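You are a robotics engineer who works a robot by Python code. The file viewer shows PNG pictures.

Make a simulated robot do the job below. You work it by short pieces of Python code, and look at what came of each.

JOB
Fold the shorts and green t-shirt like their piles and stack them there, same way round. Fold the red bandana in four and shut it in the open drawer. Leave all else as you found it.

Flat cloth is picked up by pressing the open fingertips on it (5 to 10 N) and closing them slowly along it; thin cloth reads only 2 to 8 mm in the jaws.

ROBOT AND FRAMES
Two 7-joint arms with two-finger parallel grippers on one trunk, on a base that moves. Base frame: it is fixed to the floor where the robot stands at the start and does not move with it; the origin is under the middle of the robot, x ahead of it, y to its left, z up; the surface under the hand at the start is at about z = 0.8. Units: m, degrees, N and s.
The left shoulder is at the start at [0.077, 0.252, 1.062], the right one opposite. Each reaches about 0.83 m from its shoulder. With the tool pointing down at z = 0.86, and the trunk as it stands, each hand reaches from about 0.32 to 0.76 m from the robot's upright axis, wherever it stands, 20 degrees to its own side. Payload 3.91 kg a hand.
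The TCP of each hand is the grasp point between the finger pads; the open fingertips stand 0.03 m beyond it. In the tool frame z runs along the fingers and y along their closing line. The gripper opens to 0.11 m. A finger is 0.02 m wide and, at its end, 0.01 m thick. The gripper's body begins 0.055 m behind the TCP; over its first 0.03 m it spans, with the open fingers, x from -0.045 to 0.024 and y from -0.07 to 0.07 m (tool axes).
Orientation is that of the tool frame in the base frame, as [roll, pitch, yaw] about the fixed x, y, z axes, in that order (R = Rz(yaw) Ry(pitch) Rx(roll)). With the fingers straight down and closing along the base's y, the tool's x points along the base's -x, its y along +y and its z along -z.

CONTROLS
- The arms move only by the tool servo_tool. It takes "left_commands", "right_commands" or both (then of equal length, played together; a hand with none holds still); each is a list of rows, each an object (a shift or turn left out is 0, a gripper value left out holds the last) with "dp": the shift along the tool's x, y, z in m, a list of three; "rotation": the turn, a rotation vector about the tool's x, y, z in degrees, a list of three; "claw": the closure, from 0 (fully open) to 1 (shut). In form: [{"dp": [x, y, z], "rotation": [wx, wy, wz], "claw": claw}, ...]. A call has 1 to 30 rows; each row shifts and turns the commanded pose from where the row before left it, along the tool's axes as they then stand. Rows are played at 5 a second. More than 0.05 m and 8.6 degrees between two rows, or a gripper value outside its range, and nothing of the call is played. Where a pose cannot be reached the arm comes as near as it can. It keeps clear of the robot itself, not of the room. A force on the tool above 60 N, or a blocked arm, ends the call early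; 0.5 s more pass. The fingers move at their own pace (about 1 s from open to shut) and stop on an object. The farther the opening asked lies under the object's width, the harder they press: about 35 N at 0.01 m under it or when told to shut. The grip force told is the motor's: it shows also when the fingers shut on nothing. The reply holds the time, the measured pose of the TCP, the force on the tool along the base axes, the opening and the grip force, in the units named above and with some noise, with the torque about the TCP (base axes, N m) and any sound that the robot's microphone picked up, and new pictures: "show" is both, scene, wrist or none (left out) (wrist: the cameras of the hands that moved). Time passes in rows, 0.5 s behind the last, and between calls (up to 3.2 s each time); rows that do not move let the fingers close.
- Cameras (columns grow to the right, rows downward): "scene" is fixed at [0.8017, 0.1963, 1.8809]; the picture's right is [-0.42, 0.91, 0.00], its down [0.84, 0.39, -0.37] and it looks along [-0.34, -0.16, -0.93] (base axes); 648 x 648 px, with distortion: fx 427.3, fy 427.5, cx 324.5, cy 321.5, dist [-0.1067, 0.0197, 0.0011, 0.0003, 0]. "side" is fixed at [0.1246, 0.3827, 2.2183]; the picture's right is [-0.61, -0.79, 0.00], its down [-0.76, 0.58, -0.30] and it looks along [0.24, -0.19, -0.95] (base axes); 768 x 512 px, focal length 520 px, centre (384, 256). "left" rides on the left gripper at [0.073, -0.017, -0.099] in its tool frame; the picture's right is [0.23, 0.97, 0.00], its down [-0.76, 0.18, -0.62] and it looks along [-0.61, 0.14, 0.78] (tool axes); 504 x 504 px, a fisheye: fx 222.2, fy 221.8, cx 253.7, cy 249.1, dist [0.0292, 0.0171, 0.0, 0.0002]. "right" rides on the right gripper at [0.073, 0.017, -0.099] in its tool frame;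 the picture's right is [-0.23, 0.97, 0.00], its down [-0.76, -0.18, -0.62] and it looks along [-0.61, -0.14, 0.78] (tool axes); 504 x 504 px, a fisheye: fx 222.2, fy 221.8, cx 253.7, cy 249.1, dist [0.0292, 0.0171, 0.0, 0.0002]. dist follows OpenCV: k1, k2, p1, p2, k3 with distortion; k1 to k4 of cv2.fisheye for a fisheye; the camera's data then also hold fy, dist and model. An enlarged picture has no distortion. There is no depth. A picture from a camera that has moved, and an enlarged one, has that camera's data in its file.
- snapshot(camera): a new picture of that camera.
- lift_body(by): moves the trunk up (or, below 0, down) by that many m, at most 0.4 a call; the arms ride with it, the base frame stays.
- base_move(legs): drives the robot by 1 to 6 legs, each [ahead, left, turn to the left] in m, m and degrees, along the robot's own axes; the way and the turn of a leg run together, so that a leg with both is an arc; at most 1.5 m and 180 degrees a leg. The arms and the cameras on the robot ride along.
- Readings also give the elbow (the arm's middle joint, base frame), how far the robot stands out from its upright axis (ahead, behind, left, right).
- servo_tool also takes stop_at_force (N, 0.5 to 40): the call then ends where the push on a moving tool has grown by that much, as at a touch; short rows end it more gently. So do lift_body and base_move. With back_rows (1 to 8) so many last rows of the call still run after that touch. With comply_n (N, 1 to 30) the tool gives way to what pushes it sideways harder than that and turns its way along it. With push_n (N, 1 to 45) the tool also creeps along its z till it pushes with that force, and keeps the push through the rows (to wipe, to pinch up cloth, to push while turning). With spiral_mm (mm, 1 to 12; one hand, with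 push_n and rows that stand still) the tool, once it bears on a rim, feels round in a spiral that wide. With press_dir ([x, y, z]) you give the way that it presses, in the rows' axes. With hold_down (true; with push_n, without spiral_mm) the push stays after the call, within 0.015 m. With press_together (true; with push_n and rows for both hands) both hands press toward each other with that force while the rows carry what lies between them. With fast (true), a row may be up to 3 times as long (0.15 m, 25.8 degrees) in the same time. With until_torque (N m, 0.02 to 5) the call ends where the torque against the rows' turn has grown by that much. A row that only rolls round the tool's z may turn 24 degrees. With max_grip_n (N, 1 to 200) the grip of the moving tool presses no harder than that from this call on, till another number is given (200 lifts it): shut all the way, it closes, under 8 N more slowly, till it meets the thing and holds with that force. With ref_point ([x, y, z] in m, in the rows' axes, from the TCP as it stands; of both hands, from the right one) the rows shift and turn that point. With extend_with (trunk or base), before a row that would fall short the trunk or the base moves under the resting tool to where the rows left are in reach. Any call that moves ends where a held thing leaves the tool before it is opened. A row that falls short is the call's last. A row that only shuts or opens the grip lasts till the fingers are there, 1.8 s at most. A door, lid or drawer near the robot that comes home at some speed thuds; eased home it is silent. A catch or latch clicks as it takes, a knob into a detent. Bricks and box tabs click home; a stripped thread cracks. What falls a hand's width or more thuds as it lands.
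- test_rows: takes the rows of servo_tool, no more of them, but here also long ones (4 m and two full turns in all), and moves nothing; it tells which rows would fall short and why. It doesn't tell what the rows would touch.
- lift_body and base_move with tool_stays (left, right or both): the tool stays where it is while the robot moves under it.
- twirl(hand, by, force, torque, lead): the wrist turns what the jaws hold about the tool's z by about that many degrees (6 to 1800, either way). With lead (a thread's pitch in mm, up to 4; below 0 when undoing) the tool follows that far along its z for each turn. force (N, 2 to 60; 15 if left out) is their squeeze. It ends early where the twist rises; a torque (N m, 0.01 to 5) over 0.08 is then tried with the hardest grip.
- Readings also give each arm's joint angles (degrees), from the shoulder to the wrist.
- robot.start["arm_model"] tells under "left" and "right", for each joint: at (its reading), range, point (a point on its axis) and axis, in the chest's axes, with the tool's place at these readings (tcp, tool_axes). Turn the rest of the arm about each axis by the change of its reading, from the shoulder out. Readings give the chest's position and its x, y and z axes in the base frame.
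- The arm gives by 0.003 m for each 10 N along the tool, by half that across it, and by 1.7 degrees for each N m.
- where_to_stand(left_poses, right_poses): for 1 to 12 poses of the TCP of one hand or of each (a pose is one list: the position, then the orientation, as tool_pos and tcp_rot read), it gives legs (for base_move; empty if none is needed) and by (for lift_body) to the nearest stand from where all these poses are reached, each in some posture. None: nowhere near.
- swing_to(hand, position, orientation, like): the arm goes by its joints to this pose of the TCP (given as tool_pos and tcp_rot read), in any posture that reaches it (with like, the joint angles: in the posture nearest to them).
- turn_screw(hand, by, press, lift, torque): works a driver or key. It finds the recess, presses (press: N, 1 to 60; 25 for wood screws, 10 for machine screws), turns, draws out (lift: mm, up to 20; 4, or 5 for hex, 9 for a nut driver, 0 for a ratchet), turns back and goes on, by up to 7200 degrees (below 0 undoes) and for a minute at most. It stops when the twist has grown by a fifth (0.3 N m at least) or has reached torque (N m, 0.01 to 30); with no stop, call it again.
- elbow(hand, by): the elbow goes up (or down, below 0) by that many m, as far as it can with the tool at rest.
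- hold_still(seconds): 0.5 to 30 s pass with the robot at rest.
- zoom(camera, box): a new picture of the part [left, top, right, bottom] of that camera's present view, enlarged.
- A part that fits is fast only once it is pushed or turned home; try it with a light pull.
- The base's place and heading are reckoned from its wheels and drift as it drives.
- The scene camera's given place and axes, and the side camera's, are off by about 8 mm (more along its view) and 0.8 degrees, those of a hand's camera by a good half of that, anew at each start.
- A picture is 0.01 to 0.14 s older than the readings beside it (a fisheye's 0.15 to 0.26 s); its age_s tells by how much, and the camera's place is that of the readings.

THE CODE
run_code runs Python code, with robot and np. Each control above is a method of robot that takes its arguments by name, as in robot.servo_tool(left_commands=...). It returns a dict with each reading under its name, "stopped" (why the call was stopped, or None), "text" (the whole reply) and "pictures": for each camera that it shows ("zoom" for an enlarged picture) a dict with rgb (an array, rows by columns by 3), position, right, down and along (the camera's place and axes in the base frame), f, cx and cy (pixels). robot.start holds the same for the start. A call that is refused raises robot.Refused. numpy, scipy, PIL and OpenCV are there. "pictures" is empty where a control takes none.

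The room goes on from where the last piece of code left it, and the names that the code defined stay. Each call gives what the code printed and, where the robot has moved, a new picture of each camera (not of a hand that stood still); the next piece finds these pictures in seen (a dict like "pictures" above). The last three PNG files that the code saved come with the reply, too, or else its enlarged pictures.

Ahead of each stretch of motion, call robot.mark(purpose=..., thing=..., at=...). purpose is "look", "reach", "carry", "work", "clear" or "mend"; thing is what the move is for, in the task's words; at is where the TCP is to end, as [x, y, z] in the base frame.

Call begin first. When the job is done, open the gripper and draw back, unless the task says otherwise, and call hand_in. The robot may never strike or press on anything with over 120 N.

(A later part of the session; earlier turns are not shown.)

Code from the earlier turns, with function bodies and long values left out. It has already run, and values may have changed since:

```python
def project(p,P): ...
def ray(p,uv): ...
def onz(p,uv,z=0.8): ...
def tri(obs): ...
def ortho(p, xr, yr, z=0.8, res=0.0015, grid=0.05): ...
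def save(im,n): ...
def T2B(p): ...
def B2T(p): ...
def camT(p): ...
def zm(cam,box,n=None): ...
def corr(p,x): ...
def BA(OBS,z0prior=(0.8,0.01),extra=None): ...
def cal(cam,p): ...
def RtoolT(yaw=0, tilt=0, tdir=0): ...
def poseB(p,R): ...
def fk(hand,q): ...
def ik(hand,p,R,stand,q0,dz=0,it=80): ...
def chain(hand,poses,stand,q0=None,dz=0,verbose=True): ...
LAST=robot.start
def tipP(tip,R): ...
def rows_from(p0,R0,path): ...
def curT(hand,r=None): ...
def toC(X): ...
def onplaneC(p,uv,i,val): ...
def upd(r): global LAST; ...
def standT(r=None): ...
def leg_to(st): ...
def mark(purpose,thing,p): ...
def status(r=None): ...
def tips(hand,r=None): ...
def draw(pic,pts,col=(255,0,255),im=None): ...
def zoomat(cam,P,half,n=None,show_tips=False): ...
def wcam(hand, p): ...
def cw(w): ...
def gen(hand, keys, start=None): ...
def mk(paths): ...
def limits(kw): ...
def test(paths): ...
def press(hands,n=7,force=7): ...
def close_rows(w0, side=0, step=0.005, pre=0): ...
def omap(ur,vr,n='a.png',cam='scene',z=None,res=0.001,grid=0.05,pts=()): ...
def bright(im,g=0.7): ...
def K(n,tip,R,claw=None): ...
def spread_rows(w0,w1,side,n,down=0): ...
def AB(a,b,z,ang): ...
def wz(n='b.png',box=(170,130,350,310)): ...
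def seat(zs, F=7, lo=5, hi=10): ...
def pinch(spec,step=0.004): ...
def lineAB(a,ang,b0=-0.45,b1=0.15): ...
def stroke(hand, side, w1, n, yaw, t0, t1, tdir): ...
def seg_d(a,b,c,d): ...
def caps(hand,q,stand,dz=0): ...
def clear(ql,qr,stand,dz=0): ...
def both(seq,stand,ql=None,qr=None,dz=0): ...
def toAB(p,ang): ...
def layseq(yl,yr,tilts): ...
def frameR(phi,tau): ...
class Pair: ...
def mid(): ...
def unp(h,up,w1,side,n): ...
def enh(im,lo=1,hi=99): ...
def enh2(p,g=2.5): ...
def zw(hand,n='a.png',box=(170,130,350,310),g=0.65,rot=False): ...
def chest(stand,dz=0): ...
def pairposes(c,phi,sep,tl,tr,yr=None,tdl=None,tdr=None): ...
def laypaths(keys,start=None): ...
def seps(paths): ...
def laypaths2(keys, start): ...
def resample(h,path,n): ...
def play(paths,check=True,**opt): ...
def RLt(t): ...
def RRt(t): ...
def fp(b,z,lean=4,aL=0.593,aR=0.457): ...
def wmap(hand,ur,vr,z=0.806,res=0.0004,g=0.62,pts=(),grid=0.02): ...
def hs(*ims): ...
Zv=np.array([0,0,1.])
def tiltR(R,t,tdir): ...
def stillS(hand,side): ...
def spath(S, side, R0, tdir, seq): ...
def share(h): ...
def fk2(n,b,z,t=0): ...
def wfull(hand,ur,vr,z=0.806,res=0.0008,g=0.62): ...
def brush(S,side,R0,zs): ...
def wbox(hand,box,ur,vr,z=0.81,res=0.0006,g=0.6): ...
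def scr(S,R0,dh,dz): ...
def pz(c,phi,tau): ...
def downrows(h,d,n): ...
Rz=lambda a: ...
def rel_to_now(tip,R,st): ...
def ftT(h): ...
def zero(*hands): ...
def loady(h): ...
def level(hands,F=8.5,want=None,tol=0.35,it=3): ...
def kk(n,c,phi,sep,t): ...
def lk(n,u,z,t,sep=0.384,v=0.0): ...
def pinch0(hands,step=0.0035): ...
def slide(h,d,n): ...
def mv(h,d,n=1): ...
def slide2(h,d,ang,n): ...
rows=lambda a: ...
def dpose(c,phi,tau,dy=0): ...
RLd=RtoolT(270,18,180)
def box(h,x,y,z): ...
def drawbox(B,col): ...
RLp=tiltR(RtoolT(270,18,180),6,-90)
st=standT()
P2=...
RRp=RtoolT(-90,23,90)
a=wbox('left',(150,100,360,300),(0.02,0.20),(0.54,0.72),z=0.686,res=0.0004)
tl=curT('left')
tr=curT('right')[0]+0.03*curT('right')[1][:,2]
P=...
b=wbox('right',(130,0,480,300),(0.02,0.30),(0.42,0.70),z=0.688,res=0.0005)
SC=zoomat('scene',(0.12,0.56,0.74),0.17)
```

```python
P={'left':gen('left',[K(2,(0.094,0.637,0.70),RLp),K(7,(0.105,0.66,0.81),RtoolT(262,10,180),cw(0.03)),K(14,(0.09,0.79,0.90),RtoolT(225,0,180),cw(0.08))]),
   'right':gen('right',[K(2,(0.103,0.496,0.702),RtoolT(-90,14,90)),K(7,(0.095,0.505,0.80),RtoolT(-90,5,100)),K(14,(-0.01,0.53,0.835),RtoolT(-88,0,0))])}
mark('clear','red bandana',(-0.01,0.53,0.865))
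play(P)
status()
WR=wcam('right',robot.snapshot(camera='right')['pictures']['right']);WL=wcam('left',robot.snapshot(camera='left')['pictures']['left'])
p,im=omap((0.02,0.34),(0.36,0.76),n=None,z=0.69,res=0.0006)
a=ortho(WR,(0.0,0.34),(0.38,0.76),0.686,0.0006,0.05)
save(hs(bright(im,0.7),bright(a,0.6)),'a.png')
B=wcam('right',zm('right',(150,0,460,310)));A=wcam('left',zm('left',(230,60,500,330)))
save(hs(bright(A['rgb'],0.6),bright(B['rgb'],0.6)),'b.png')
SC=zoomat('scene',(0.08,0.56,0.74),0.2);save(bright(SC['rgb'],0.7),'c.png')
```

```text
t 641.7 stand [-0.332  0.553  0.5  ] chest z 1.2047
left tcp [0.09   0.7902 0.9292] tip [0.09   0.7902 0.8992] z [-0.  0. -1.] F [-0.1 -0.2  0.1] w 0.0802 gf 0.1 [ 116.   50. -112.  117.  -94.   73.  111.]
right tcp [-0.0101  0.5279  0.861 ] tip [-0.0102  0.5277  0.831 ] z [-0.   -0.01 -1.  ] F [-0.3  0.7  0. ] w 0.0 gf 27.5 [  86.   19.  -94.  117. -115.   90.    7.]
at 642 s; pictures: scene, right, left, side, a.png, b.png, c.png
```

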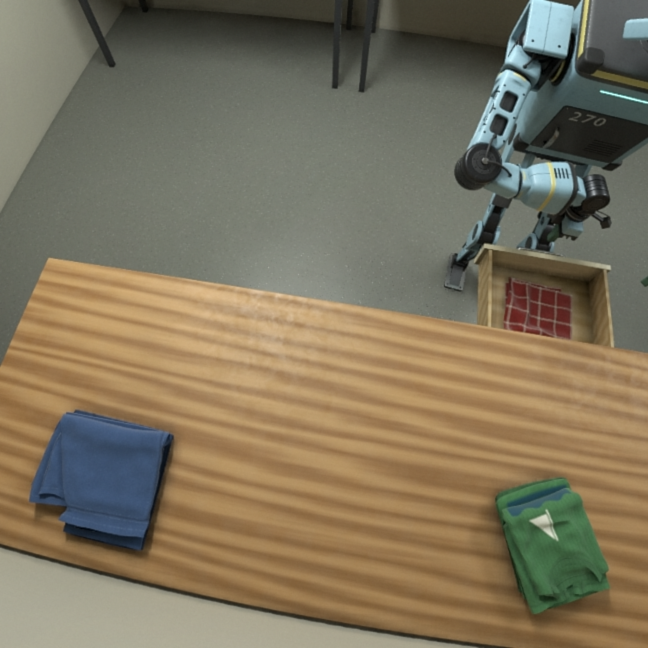

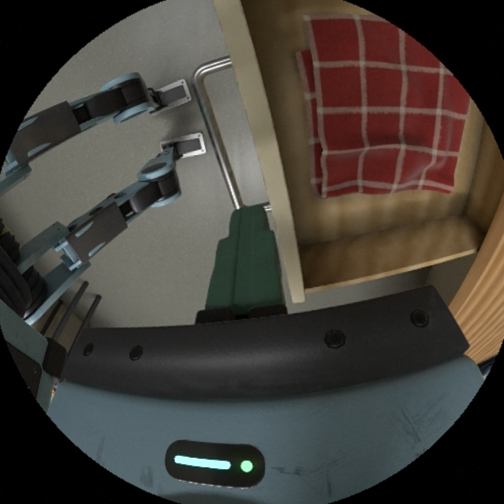

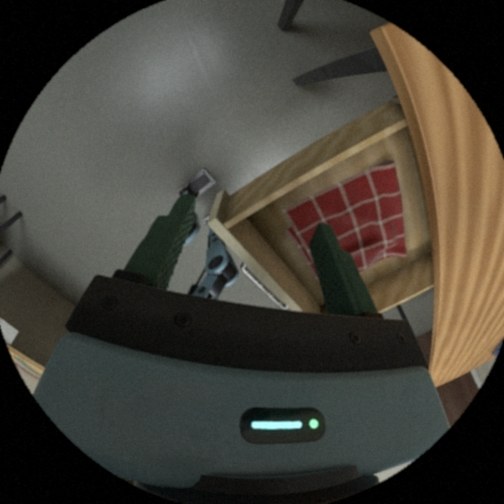

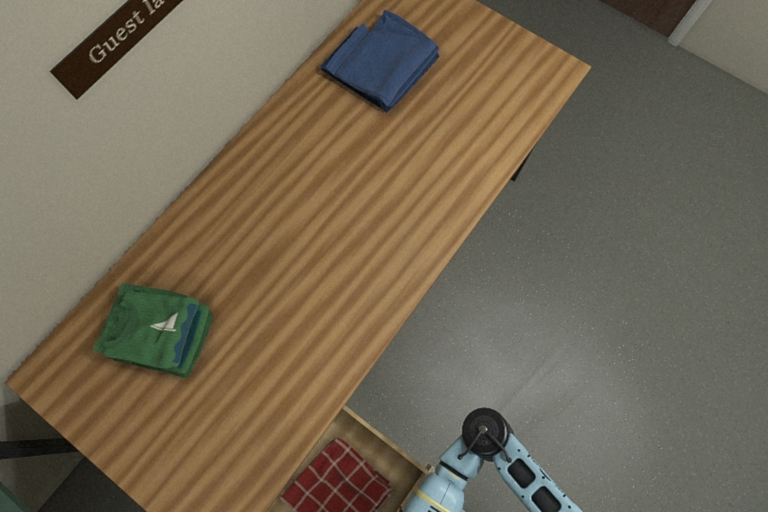

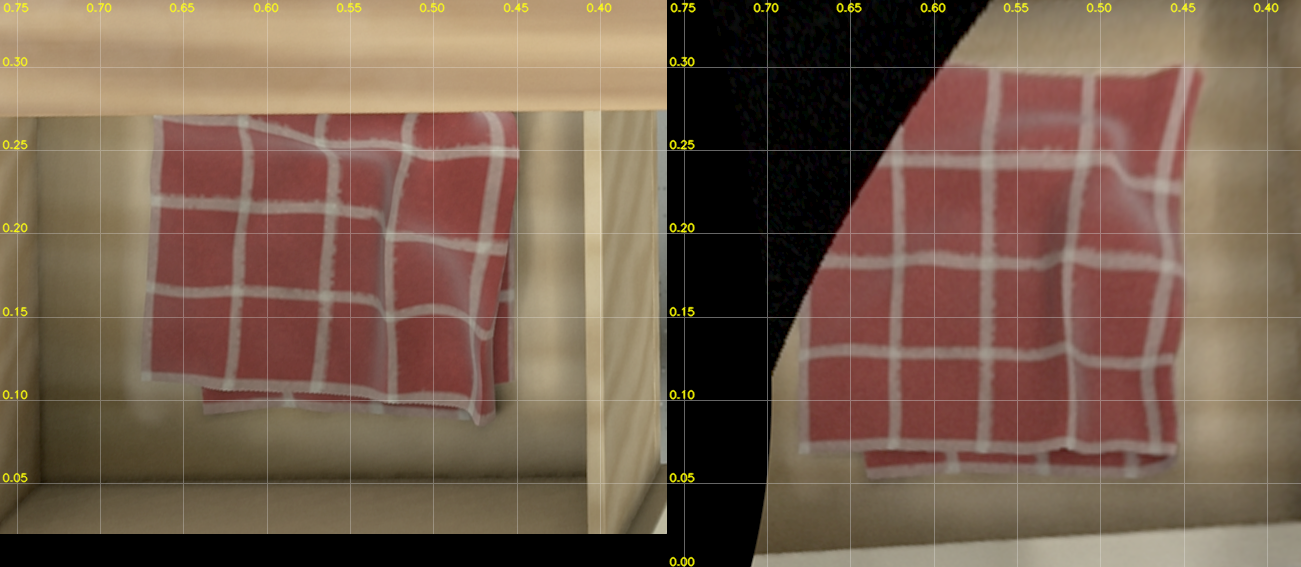

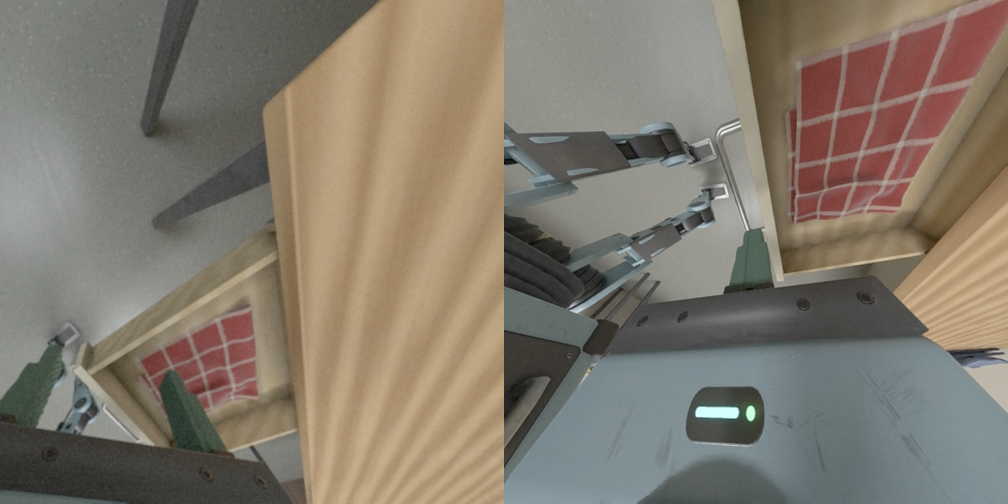

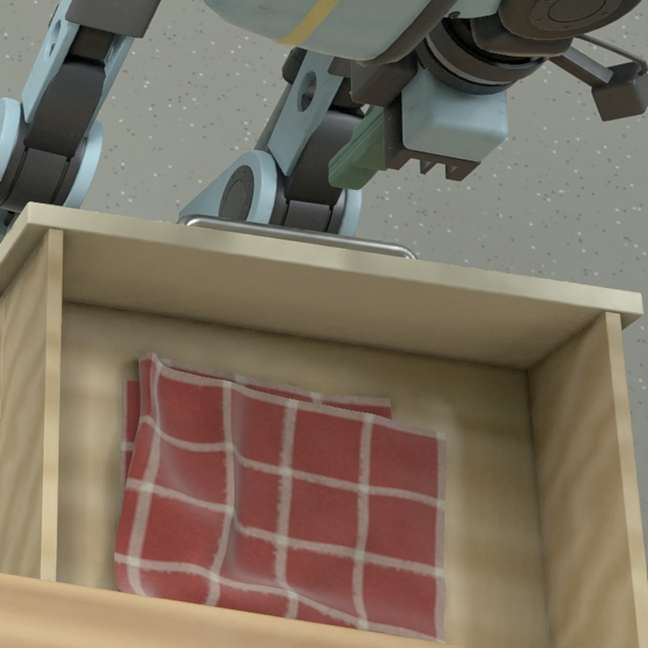

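```python
A=wcam('left',zm('left',(200,200,330,330)));B=wcam('right',zm('right',(150,30,340,220)))
save(hs(bright(A['rgb'],0.7),bright(B['rgb'],0.7)),'b.png')
for z in(0.71,0.72,0.73,0.74):
    print(z,'R',np.round(onz(WR,(199,78),z),3),np.round(onz(WR,(237,203),z),3),'L',np.round(onz(WL,(244,267),z),3),np.round(onz(WL,(286,307),z),3))
print('plate top corner R',np.round(onz(WR,(292,301),0.77),3),np.round(onz(WR,(303,300),0.77),3),np.round(onz(WR,(216,2),0.77),3))
```

```text
0.71 R [-0.049  0.629  0.71 ] [-0.043  0.478  0.71 ] L [-0.043  0.609  0.71 ] [-0.031  0.445  0.71 ]
0.72 R [-0.047  0.627  0.72 ] [-0.042  0.483  0.72 ] L [-0.038  0.617  0.72 ] [-0.026  0.458  0.72 ]
0.73 R [-0.045  0.626  0.73 ] [-0.04   0.488  0.73 ] L [-0.032  0.625  0.73 ] [-0.021  0.47   0.73 ]
0.74 R [-0.043  0.625  0.74 ] [-0.038  0.493  0.74 ] L [-0.027  0.632  0.74 ] [-0.016  0.483  0.74 ]
plate top corner R [0.007 0.349 0.77 ] [0.022 0.348 0.77 ] [-0.011  0.676  0.77 ]
at 642 s; pictures: b.png
```

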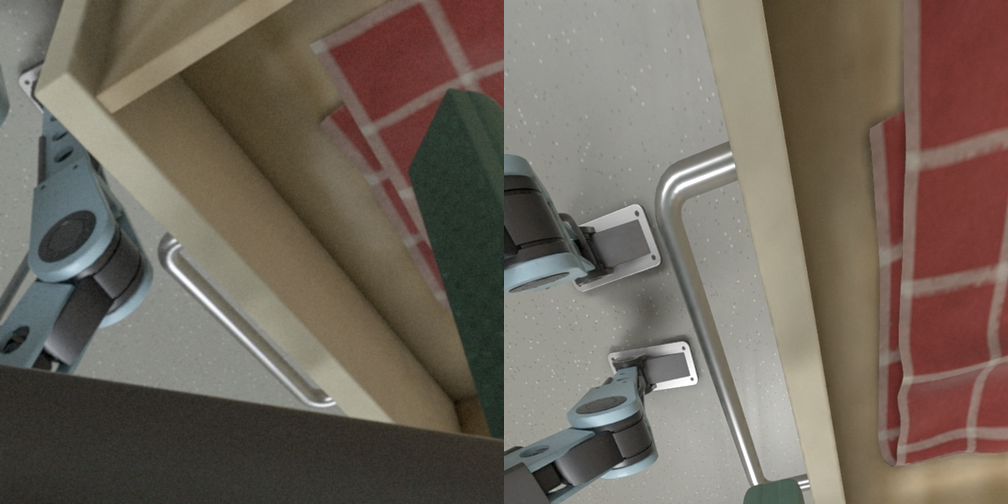

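```python
hd=np.radians(2.7);D=np.array([np.cos(hd),np.sin(hd),0]);H0=np.array([-0.044,0.553,0.725])
def ppose(s,t):
    # far finger's back against the bar, bar 0.018 up the finger; s = drawer travel
    R=RtoolT(-87.3,t,2.7);far=R[:,1] if R[0,1]>0 else -R[:,1]
    return H0+s*D+0.018*R[:,2]-(0.005+0.0105)*far,R
for t0 in(0,8):
    keys=[K(4,(-0.065,0.548,0.775),RtoolT(-87.3,t0,2.7)),K(8,*ppose(-0.012,t0)),K(11,*ppose(0.012,t0+2)),K(24,*ppose(0.245,25))]
    P={'right':gen('right',keys)}
    print(t0,limits(mk(P)),robot.test_rows(**mk(P))['text'])
    P={'right':gen('right',keys+[K(29,*ppose(0.32,30))])}
    print(t0,limits(mk(P)),robot.test_rows(**mk(P))['text'])
for s,t in[(-0.012,0),(0.245,25),(0.30,30)]:print(np.round(ppose(s,t)[0],3))
```

```text
0 {'right_commands': (24, np.float64(0.025), np.float64(2.3))} every row is in reach
0 {'right_commands': (29, np.float64(0.025), np.float64(2.1))} every row is in reach
8 {'right_commands': (24, np.float64(0.026), np.float64(2.8))} every row is in reach
8 {'right_commands': (29, np.float64(0.026), np.float64(2.8))} every row is in reach
[-0.071  0.552  0.707]
[0.194 0.564 0.702]
[0.251 0.567 0.702]
at 642 s; pictures: scene, side
```

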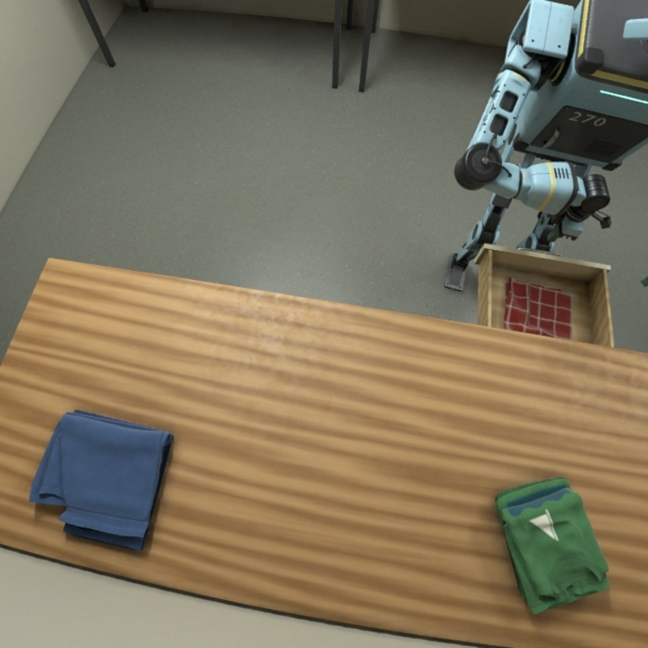

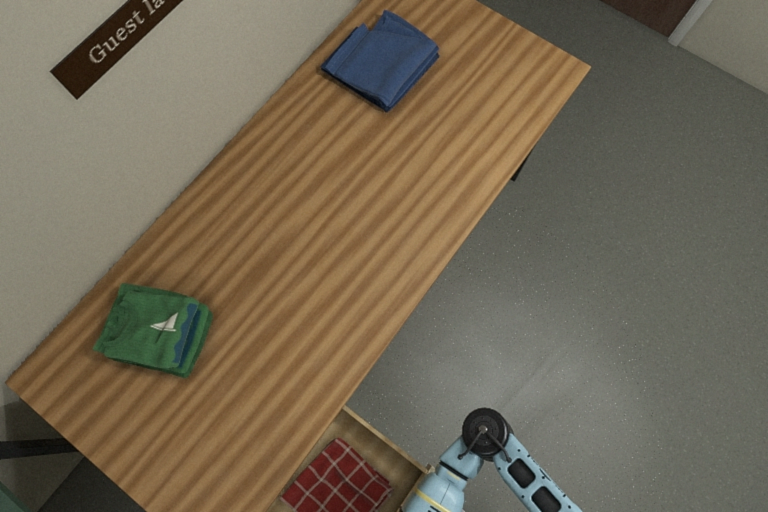

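```python
t0=8
mark('reach','drawer',ppose(-0.012,t0)[0]+0.03*Zv)
play({'right':gen('right',[K(4,(-0.066,0.548,0.78),RtoolT(-87.3,t0,2.7)),K(8,*ppose(-0.012,t0))])})
status()
mark('work','drawer',ppose(0.29,30)[0]+0.03*Zv)
r=play({'right':gen('right',[K(5,*ppose(0.018,t0+2))])},stop_at_force=30)
status()
```

```text
t 643.8 stand [-0.332  0.553  0.5  ] chest z 1.2028
left tcp [0.0899 0.79   0.929 ] tip [0.0899 0.7901 0.899 ] z [-0.  0. -1.] F [-0.4 -0.2  0. ] w 0.0802 gf 0.1 [ 118.   50. -114.  117.  -94.   72.  112.]
right tcp [-0.073   0.5519  0.7348] tip [-0.0689  0.5521  0.7051] z [ 0.14  0.01 -0.99] F [-0.3  0.8 -0.1] w 0.0 gf 27.5 [  75.   12. -110.  111. -141.   83.   18.]
t 645.4 stand [-0.332  0.553  0.5  ] chest z 1.203
left tcp [0.0894 0.7901 0.9296] tip [0.0894 0.7902 0.8996] z [ 0.  0. -1.] F [-0.  -0.1  0.1] w 0.0802 gf 0.0 [ 118.   50. -114.  117.  -94.   72.  112.]
right tcp [-0.0501  0.553   0.7346] tip [-0.0455  0.5532  0.705 ] z [ 0.15  0.01 -0.99] F [-14.4   1.    0.1] w 0.0 gf 26.9 [  76.   12. -110.  108. -140.   81.   16.]
at 645 s; pictures: scene, right, side
```

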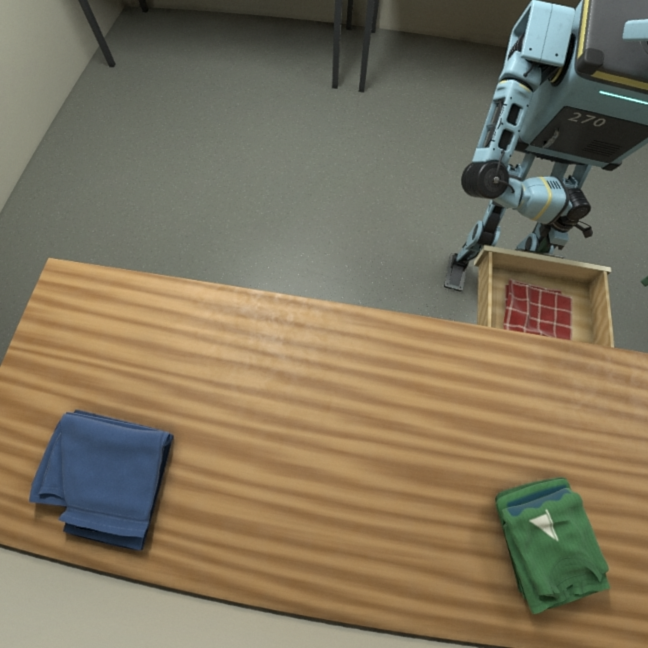

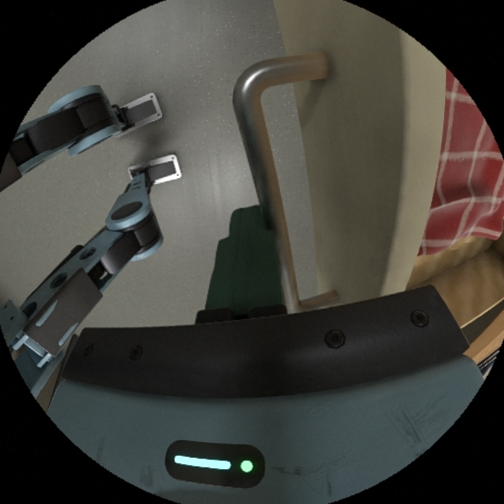

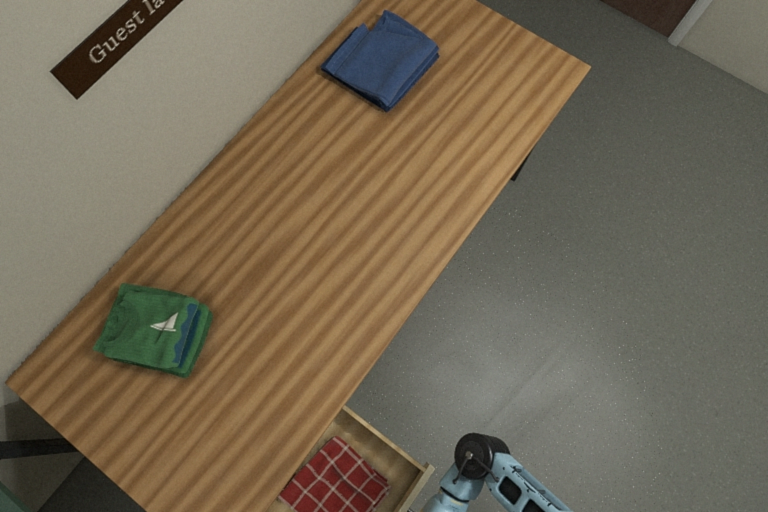

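```python
W2=wcam('right',robot.snapshot(camera='right')['pictures']['right'])
for z in(0.70,0.71,0.72,0.73,0.74):
    a,b=onz(W2,(295,66),z),onz(W2,(318,302),z);c,d=onz(WR,(218,64),z),onz(WR,(268,207),z)
    print(z,np.round(a,3),np.round(b,3),'| before',np.round(c,3),np.round(d,3))
```

```text
0.7 [-0.008  0.638  0.7  ] [-0.001  0.436  0.7  ] | before [-0.028  0.639  0.7  ] [-0.007  0.46   0.7  ]
0.71 [-0.012  0.636  0.71 ] [-0.005  0.45   0.71 ] | before [-0.027  0.638  0.71 ] [-0.007  0.465  0.71 ]
0.72 [-0.015  0.635  0.72 ] [-0.009  0.464  0.72 ] | before [-0.026  0.636  0.72 ] [-0.006  0.47   0.72 ]
0.73 [-0.019  0.634  0.73 ] [-0.013  0.478  0.73 ] | before [-0.025  0.634  0.73 ] [-0.006  0.476  0.73 ]
0.74 [-0.022  0.633  0.74 ] [-0.017  0.493  0.74 ] | before [-0.024  0.633  0.74 ] [-0.006  0.481  0.74 ]
at 645 s; pictures: none, as the robot has not moved
```

```python
H0=np.array([-0.044,0.553,0.727])
play({'right':gen('right',[K(16,*ppose(0.245,27))])})
status()
W2=wcam('right',robot.snapshot(camera='right')['pictures']['right'])
save(bright(ortho(W2,(0.15,0.40),(0.35,0.75),0.77,0.0006,0.05),0.6),'a.png')
```

```text
t 649.0 stand [-0.332  0.553  0.5  ] chest z 1.2041
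left tcp [0.0899 0.7908 0.9293] tip [0.0899 0.7909 0.8993] z [-0.  0. -1.] F [-0.1 -0.3  0.5] w 0.0802 gf 0.0 [ 118.   50. -114.  117.  -94.   72.  112.]
right tcp [0.1791 0.5688 0.7294] tip [0.1925 0.5699 0.7026] z [ 0.44  0.04 -0.89] F [-15.3  12.3 -12.9] w 0.0 gf 26.9 [  82.    6. -106.   74. -143.   61.   -2.]
at 649 s; pictures: scene, right, side, a.png
```

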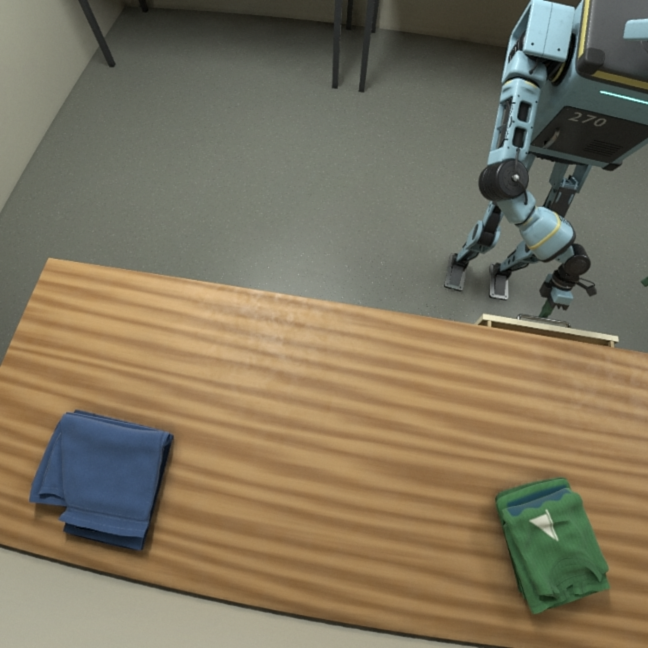

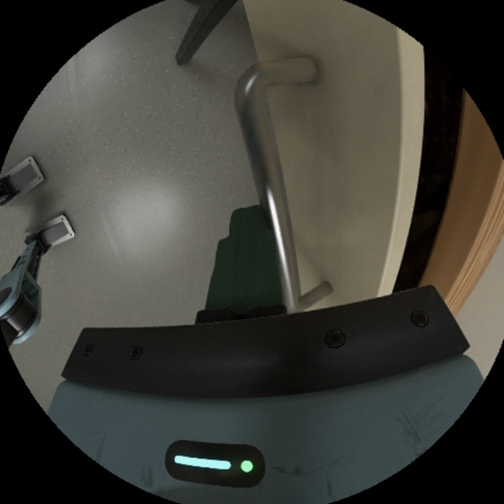

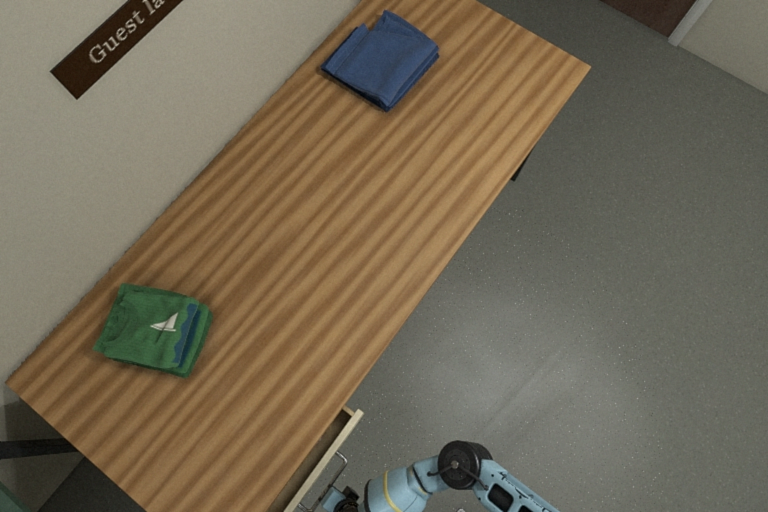

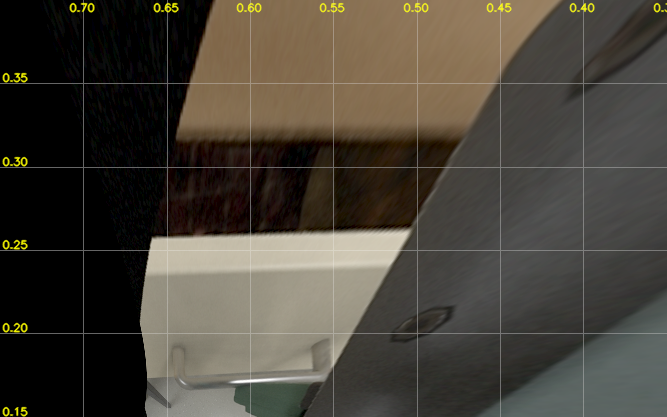

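```python
tp=curT('right')[0]+0.03*curT('right')[1][:,2];Rn=curT('right')[1]
hd2=np.radians(4.2);D2=np.array([np.cos(hd2),np.sin(hd2),0])
P={'right':gen('right',[K(3,tp+0.014*D2+np.array([0,0.006,-0.002]),tiltR(Rn,1,3)),K(16,tp+0.085*D2+np.array([0,0.007,-0.002]),tiltR(Rn,4,3))])}
r=play(P,stop_at_force=14)
status()
W2=wcam('right',robot.snapshot(camera='right')['pictures']['right'])
SD=zoomat('side',(0.32,0.47,0.77),0.14);save(bright(SD['rgb'],0.7),'c.png')
```

```text
STOPPED: stopped in row 12 (right hand): the force on the tool changed by as much as was asked; the commanded pose now lies on the row's line, as far along as the tool got
>> heard: thud
>> stopped in row 12 (right hand): the force on the tool changed by as much as was asked; the commanded pose now lies on the row's line, as far along as the tool got
t 652.3 stand [-0.331  0.553  0.5  ] chest z 1.2042
left tcp [0.0898 0.79   0.9285] tip [0.0898 0.7901 0.8985] z [-0.  0. -1.] F [-0.1 -0.3  0.7] w 0.0802 gf 0.0 [ 117.   50. -114.  117.  -94.   72.  112.]
right tcp [0.238  0.5733 0.7283] tip [0.2529 0.5739 0.7022] z [ 0.5   0.02 -0.87] F [-2.2  0.4  0.6] w 0.0 gf 27.2 [  82.    0. -105.   58. -141.   55.  -10.]
at 652 s; pictures: scene, right, side, c.png
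```

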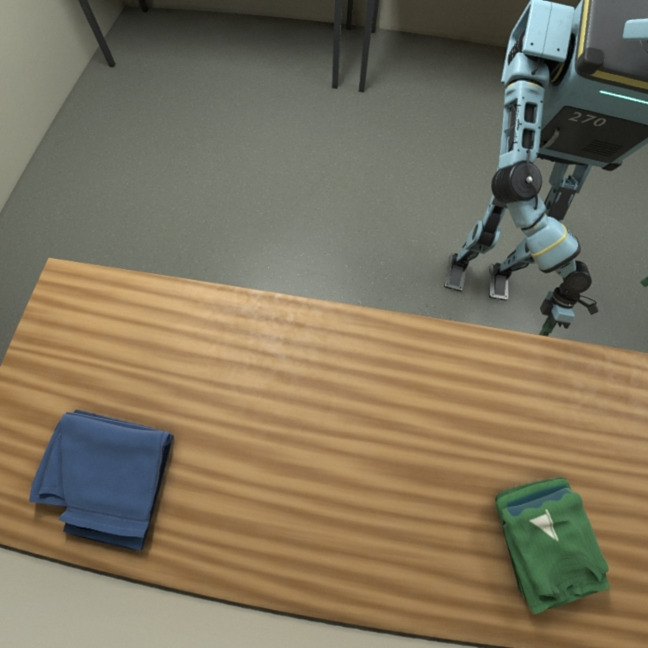

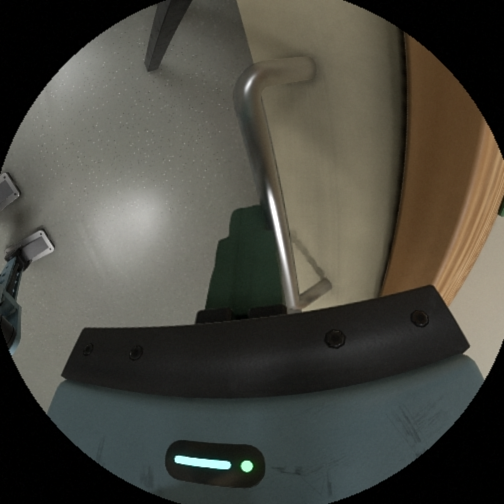

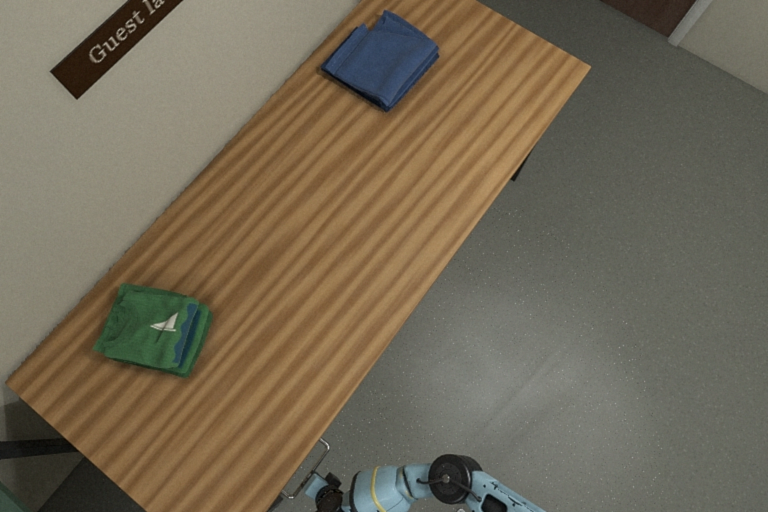

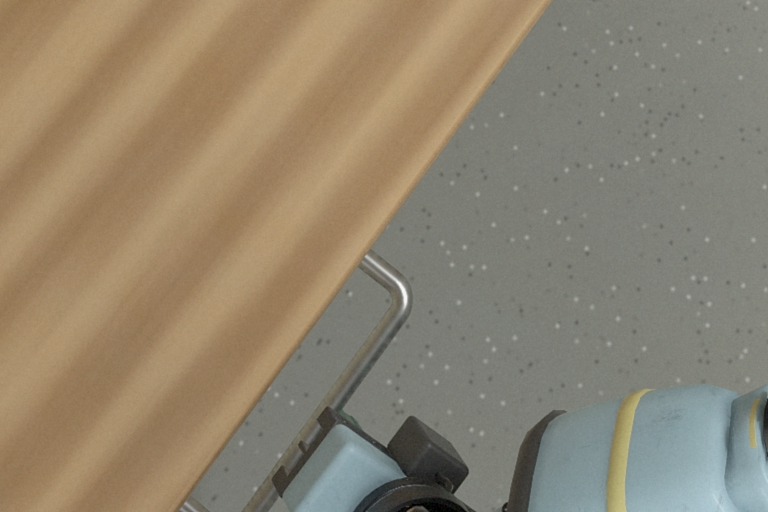

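```python
Rn=curT('right')[1];tp=curT('right')[0]+0.03*Rn[:,2]
mark('clear','drawer',(0.09,0.40,0.91))
play({'right':gen('right',[K(3,tp+np.array([-0.045,-0.003,0.012]),Rn,1.0),K(7,(0.14,0.52,0.78),RtoolT(-87,20,3),cw(0.05)),K(13,(0.09,0.40,0.88),RtoolT(-87,8,3),cw(0.09))])})
status()
B=wcam('right',zm('right',(230,0,480,250)));A=wcam('left',zm('left',(250,100,500,400)))
save(hs(bright(A['rgb'],0.6),bright(B['rgb'],0.6)),'b.png')
p,i1=omap((0.64,1.08),(0.30,0.74),n=None,z=0.85,res=0.0008);p,i2=omap((0.66,1.10),(-0.76,-0.32),n=None,z=0.84,res=0.0008)
save(hs(bright(i1,0.8),bright(i2,0.8)),'a.png')
s1=zoomat('side',(0.86,0.52,0.84),0.2);s2=zoomat('side',(0.89,-0.54,0.84),0.2)
save(hs(bright(s1['rgb'],0.7),bright(s2['rgb'],0.7)),'c.png')
```

```text
t 655.3 stand [-0.332  0.553  0.5  ] chest z 1.2036
left tcp [0.0903 0.79   0.9287] tip [0.0902 0.7901 0.8987] z [-0.  0. -1.] F [-0.1 -0.3  0.5] w 0.0802 gf 0.0 [ 118.   50. -114.  117.  -94.   72.  112.]
right tcp [0.0862 0.3999 0.9087] tip [0.0905 0.4003 0.879 ] z [ 0.14  0.01 -0.99] F [-0.2  0.7 -0.1] w 0.0902 gf 0.1 [  99.   42.  -96.  121. -112.   81.  -11.]
at 655 s; pictures: scene, right, side, b.png, a.png, c.png
```

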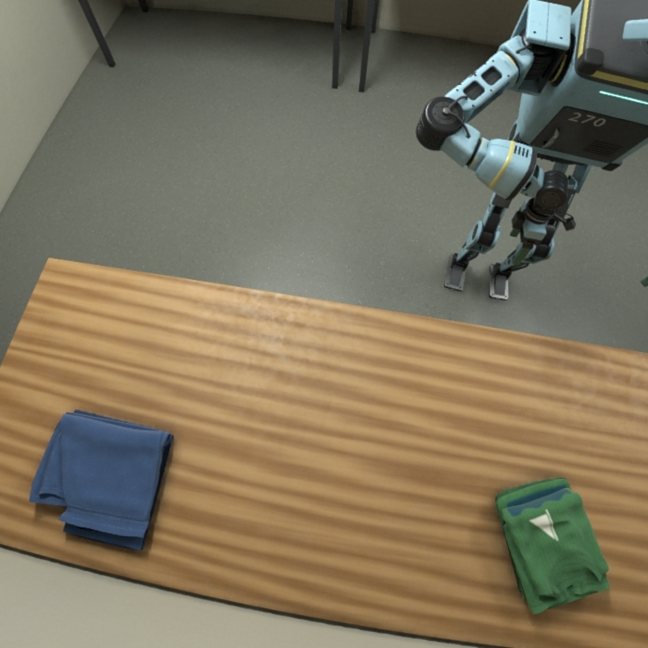

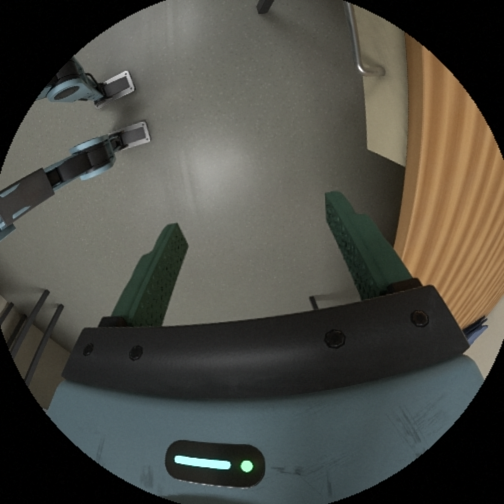

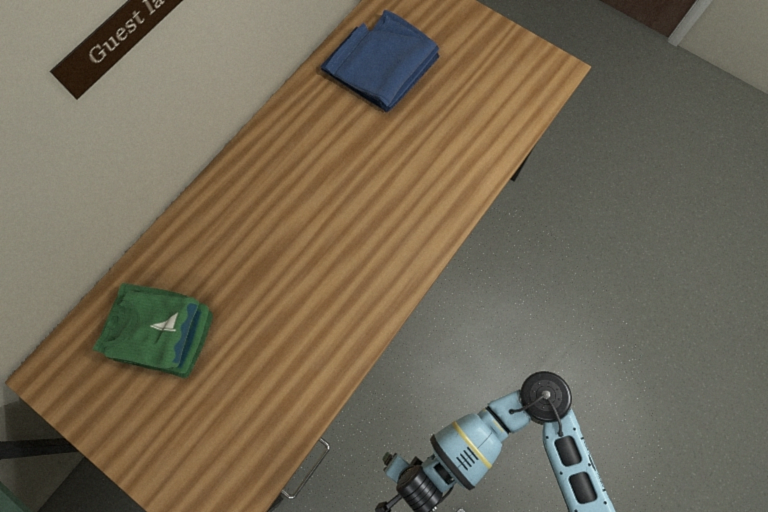

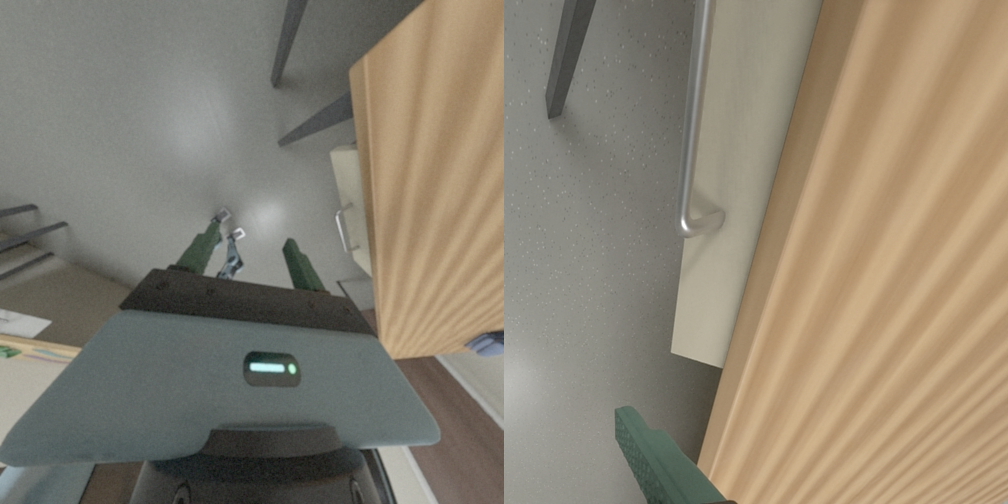

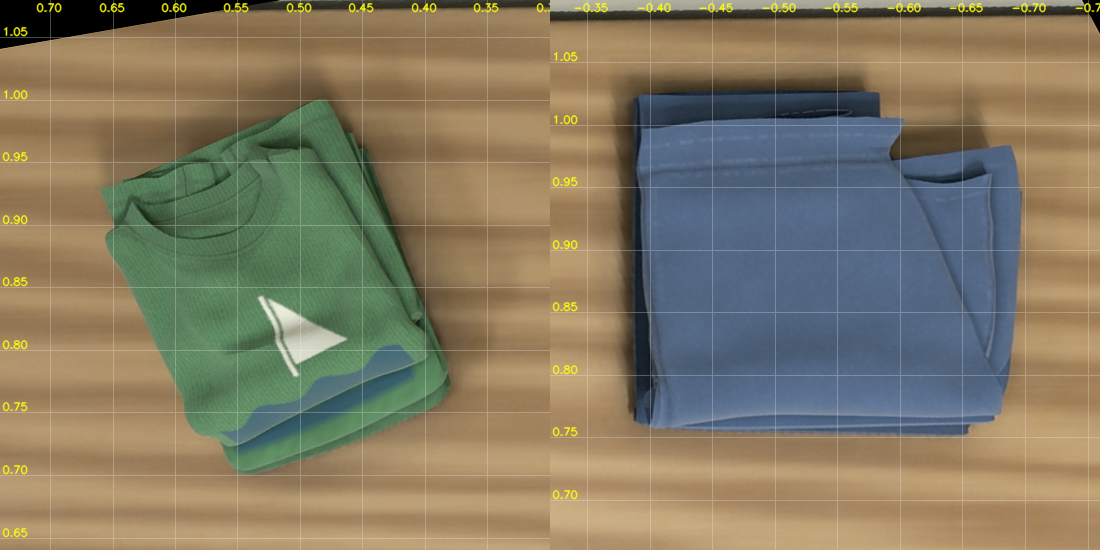

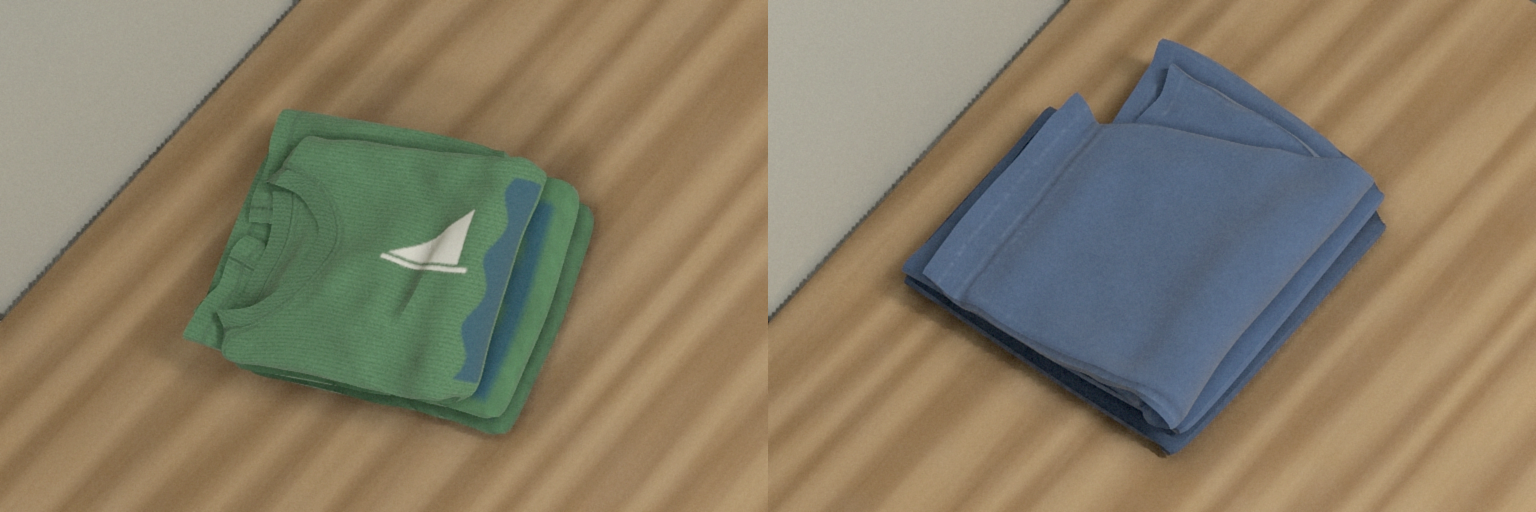

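Request:
hand_in()

```text
Handed in.
```

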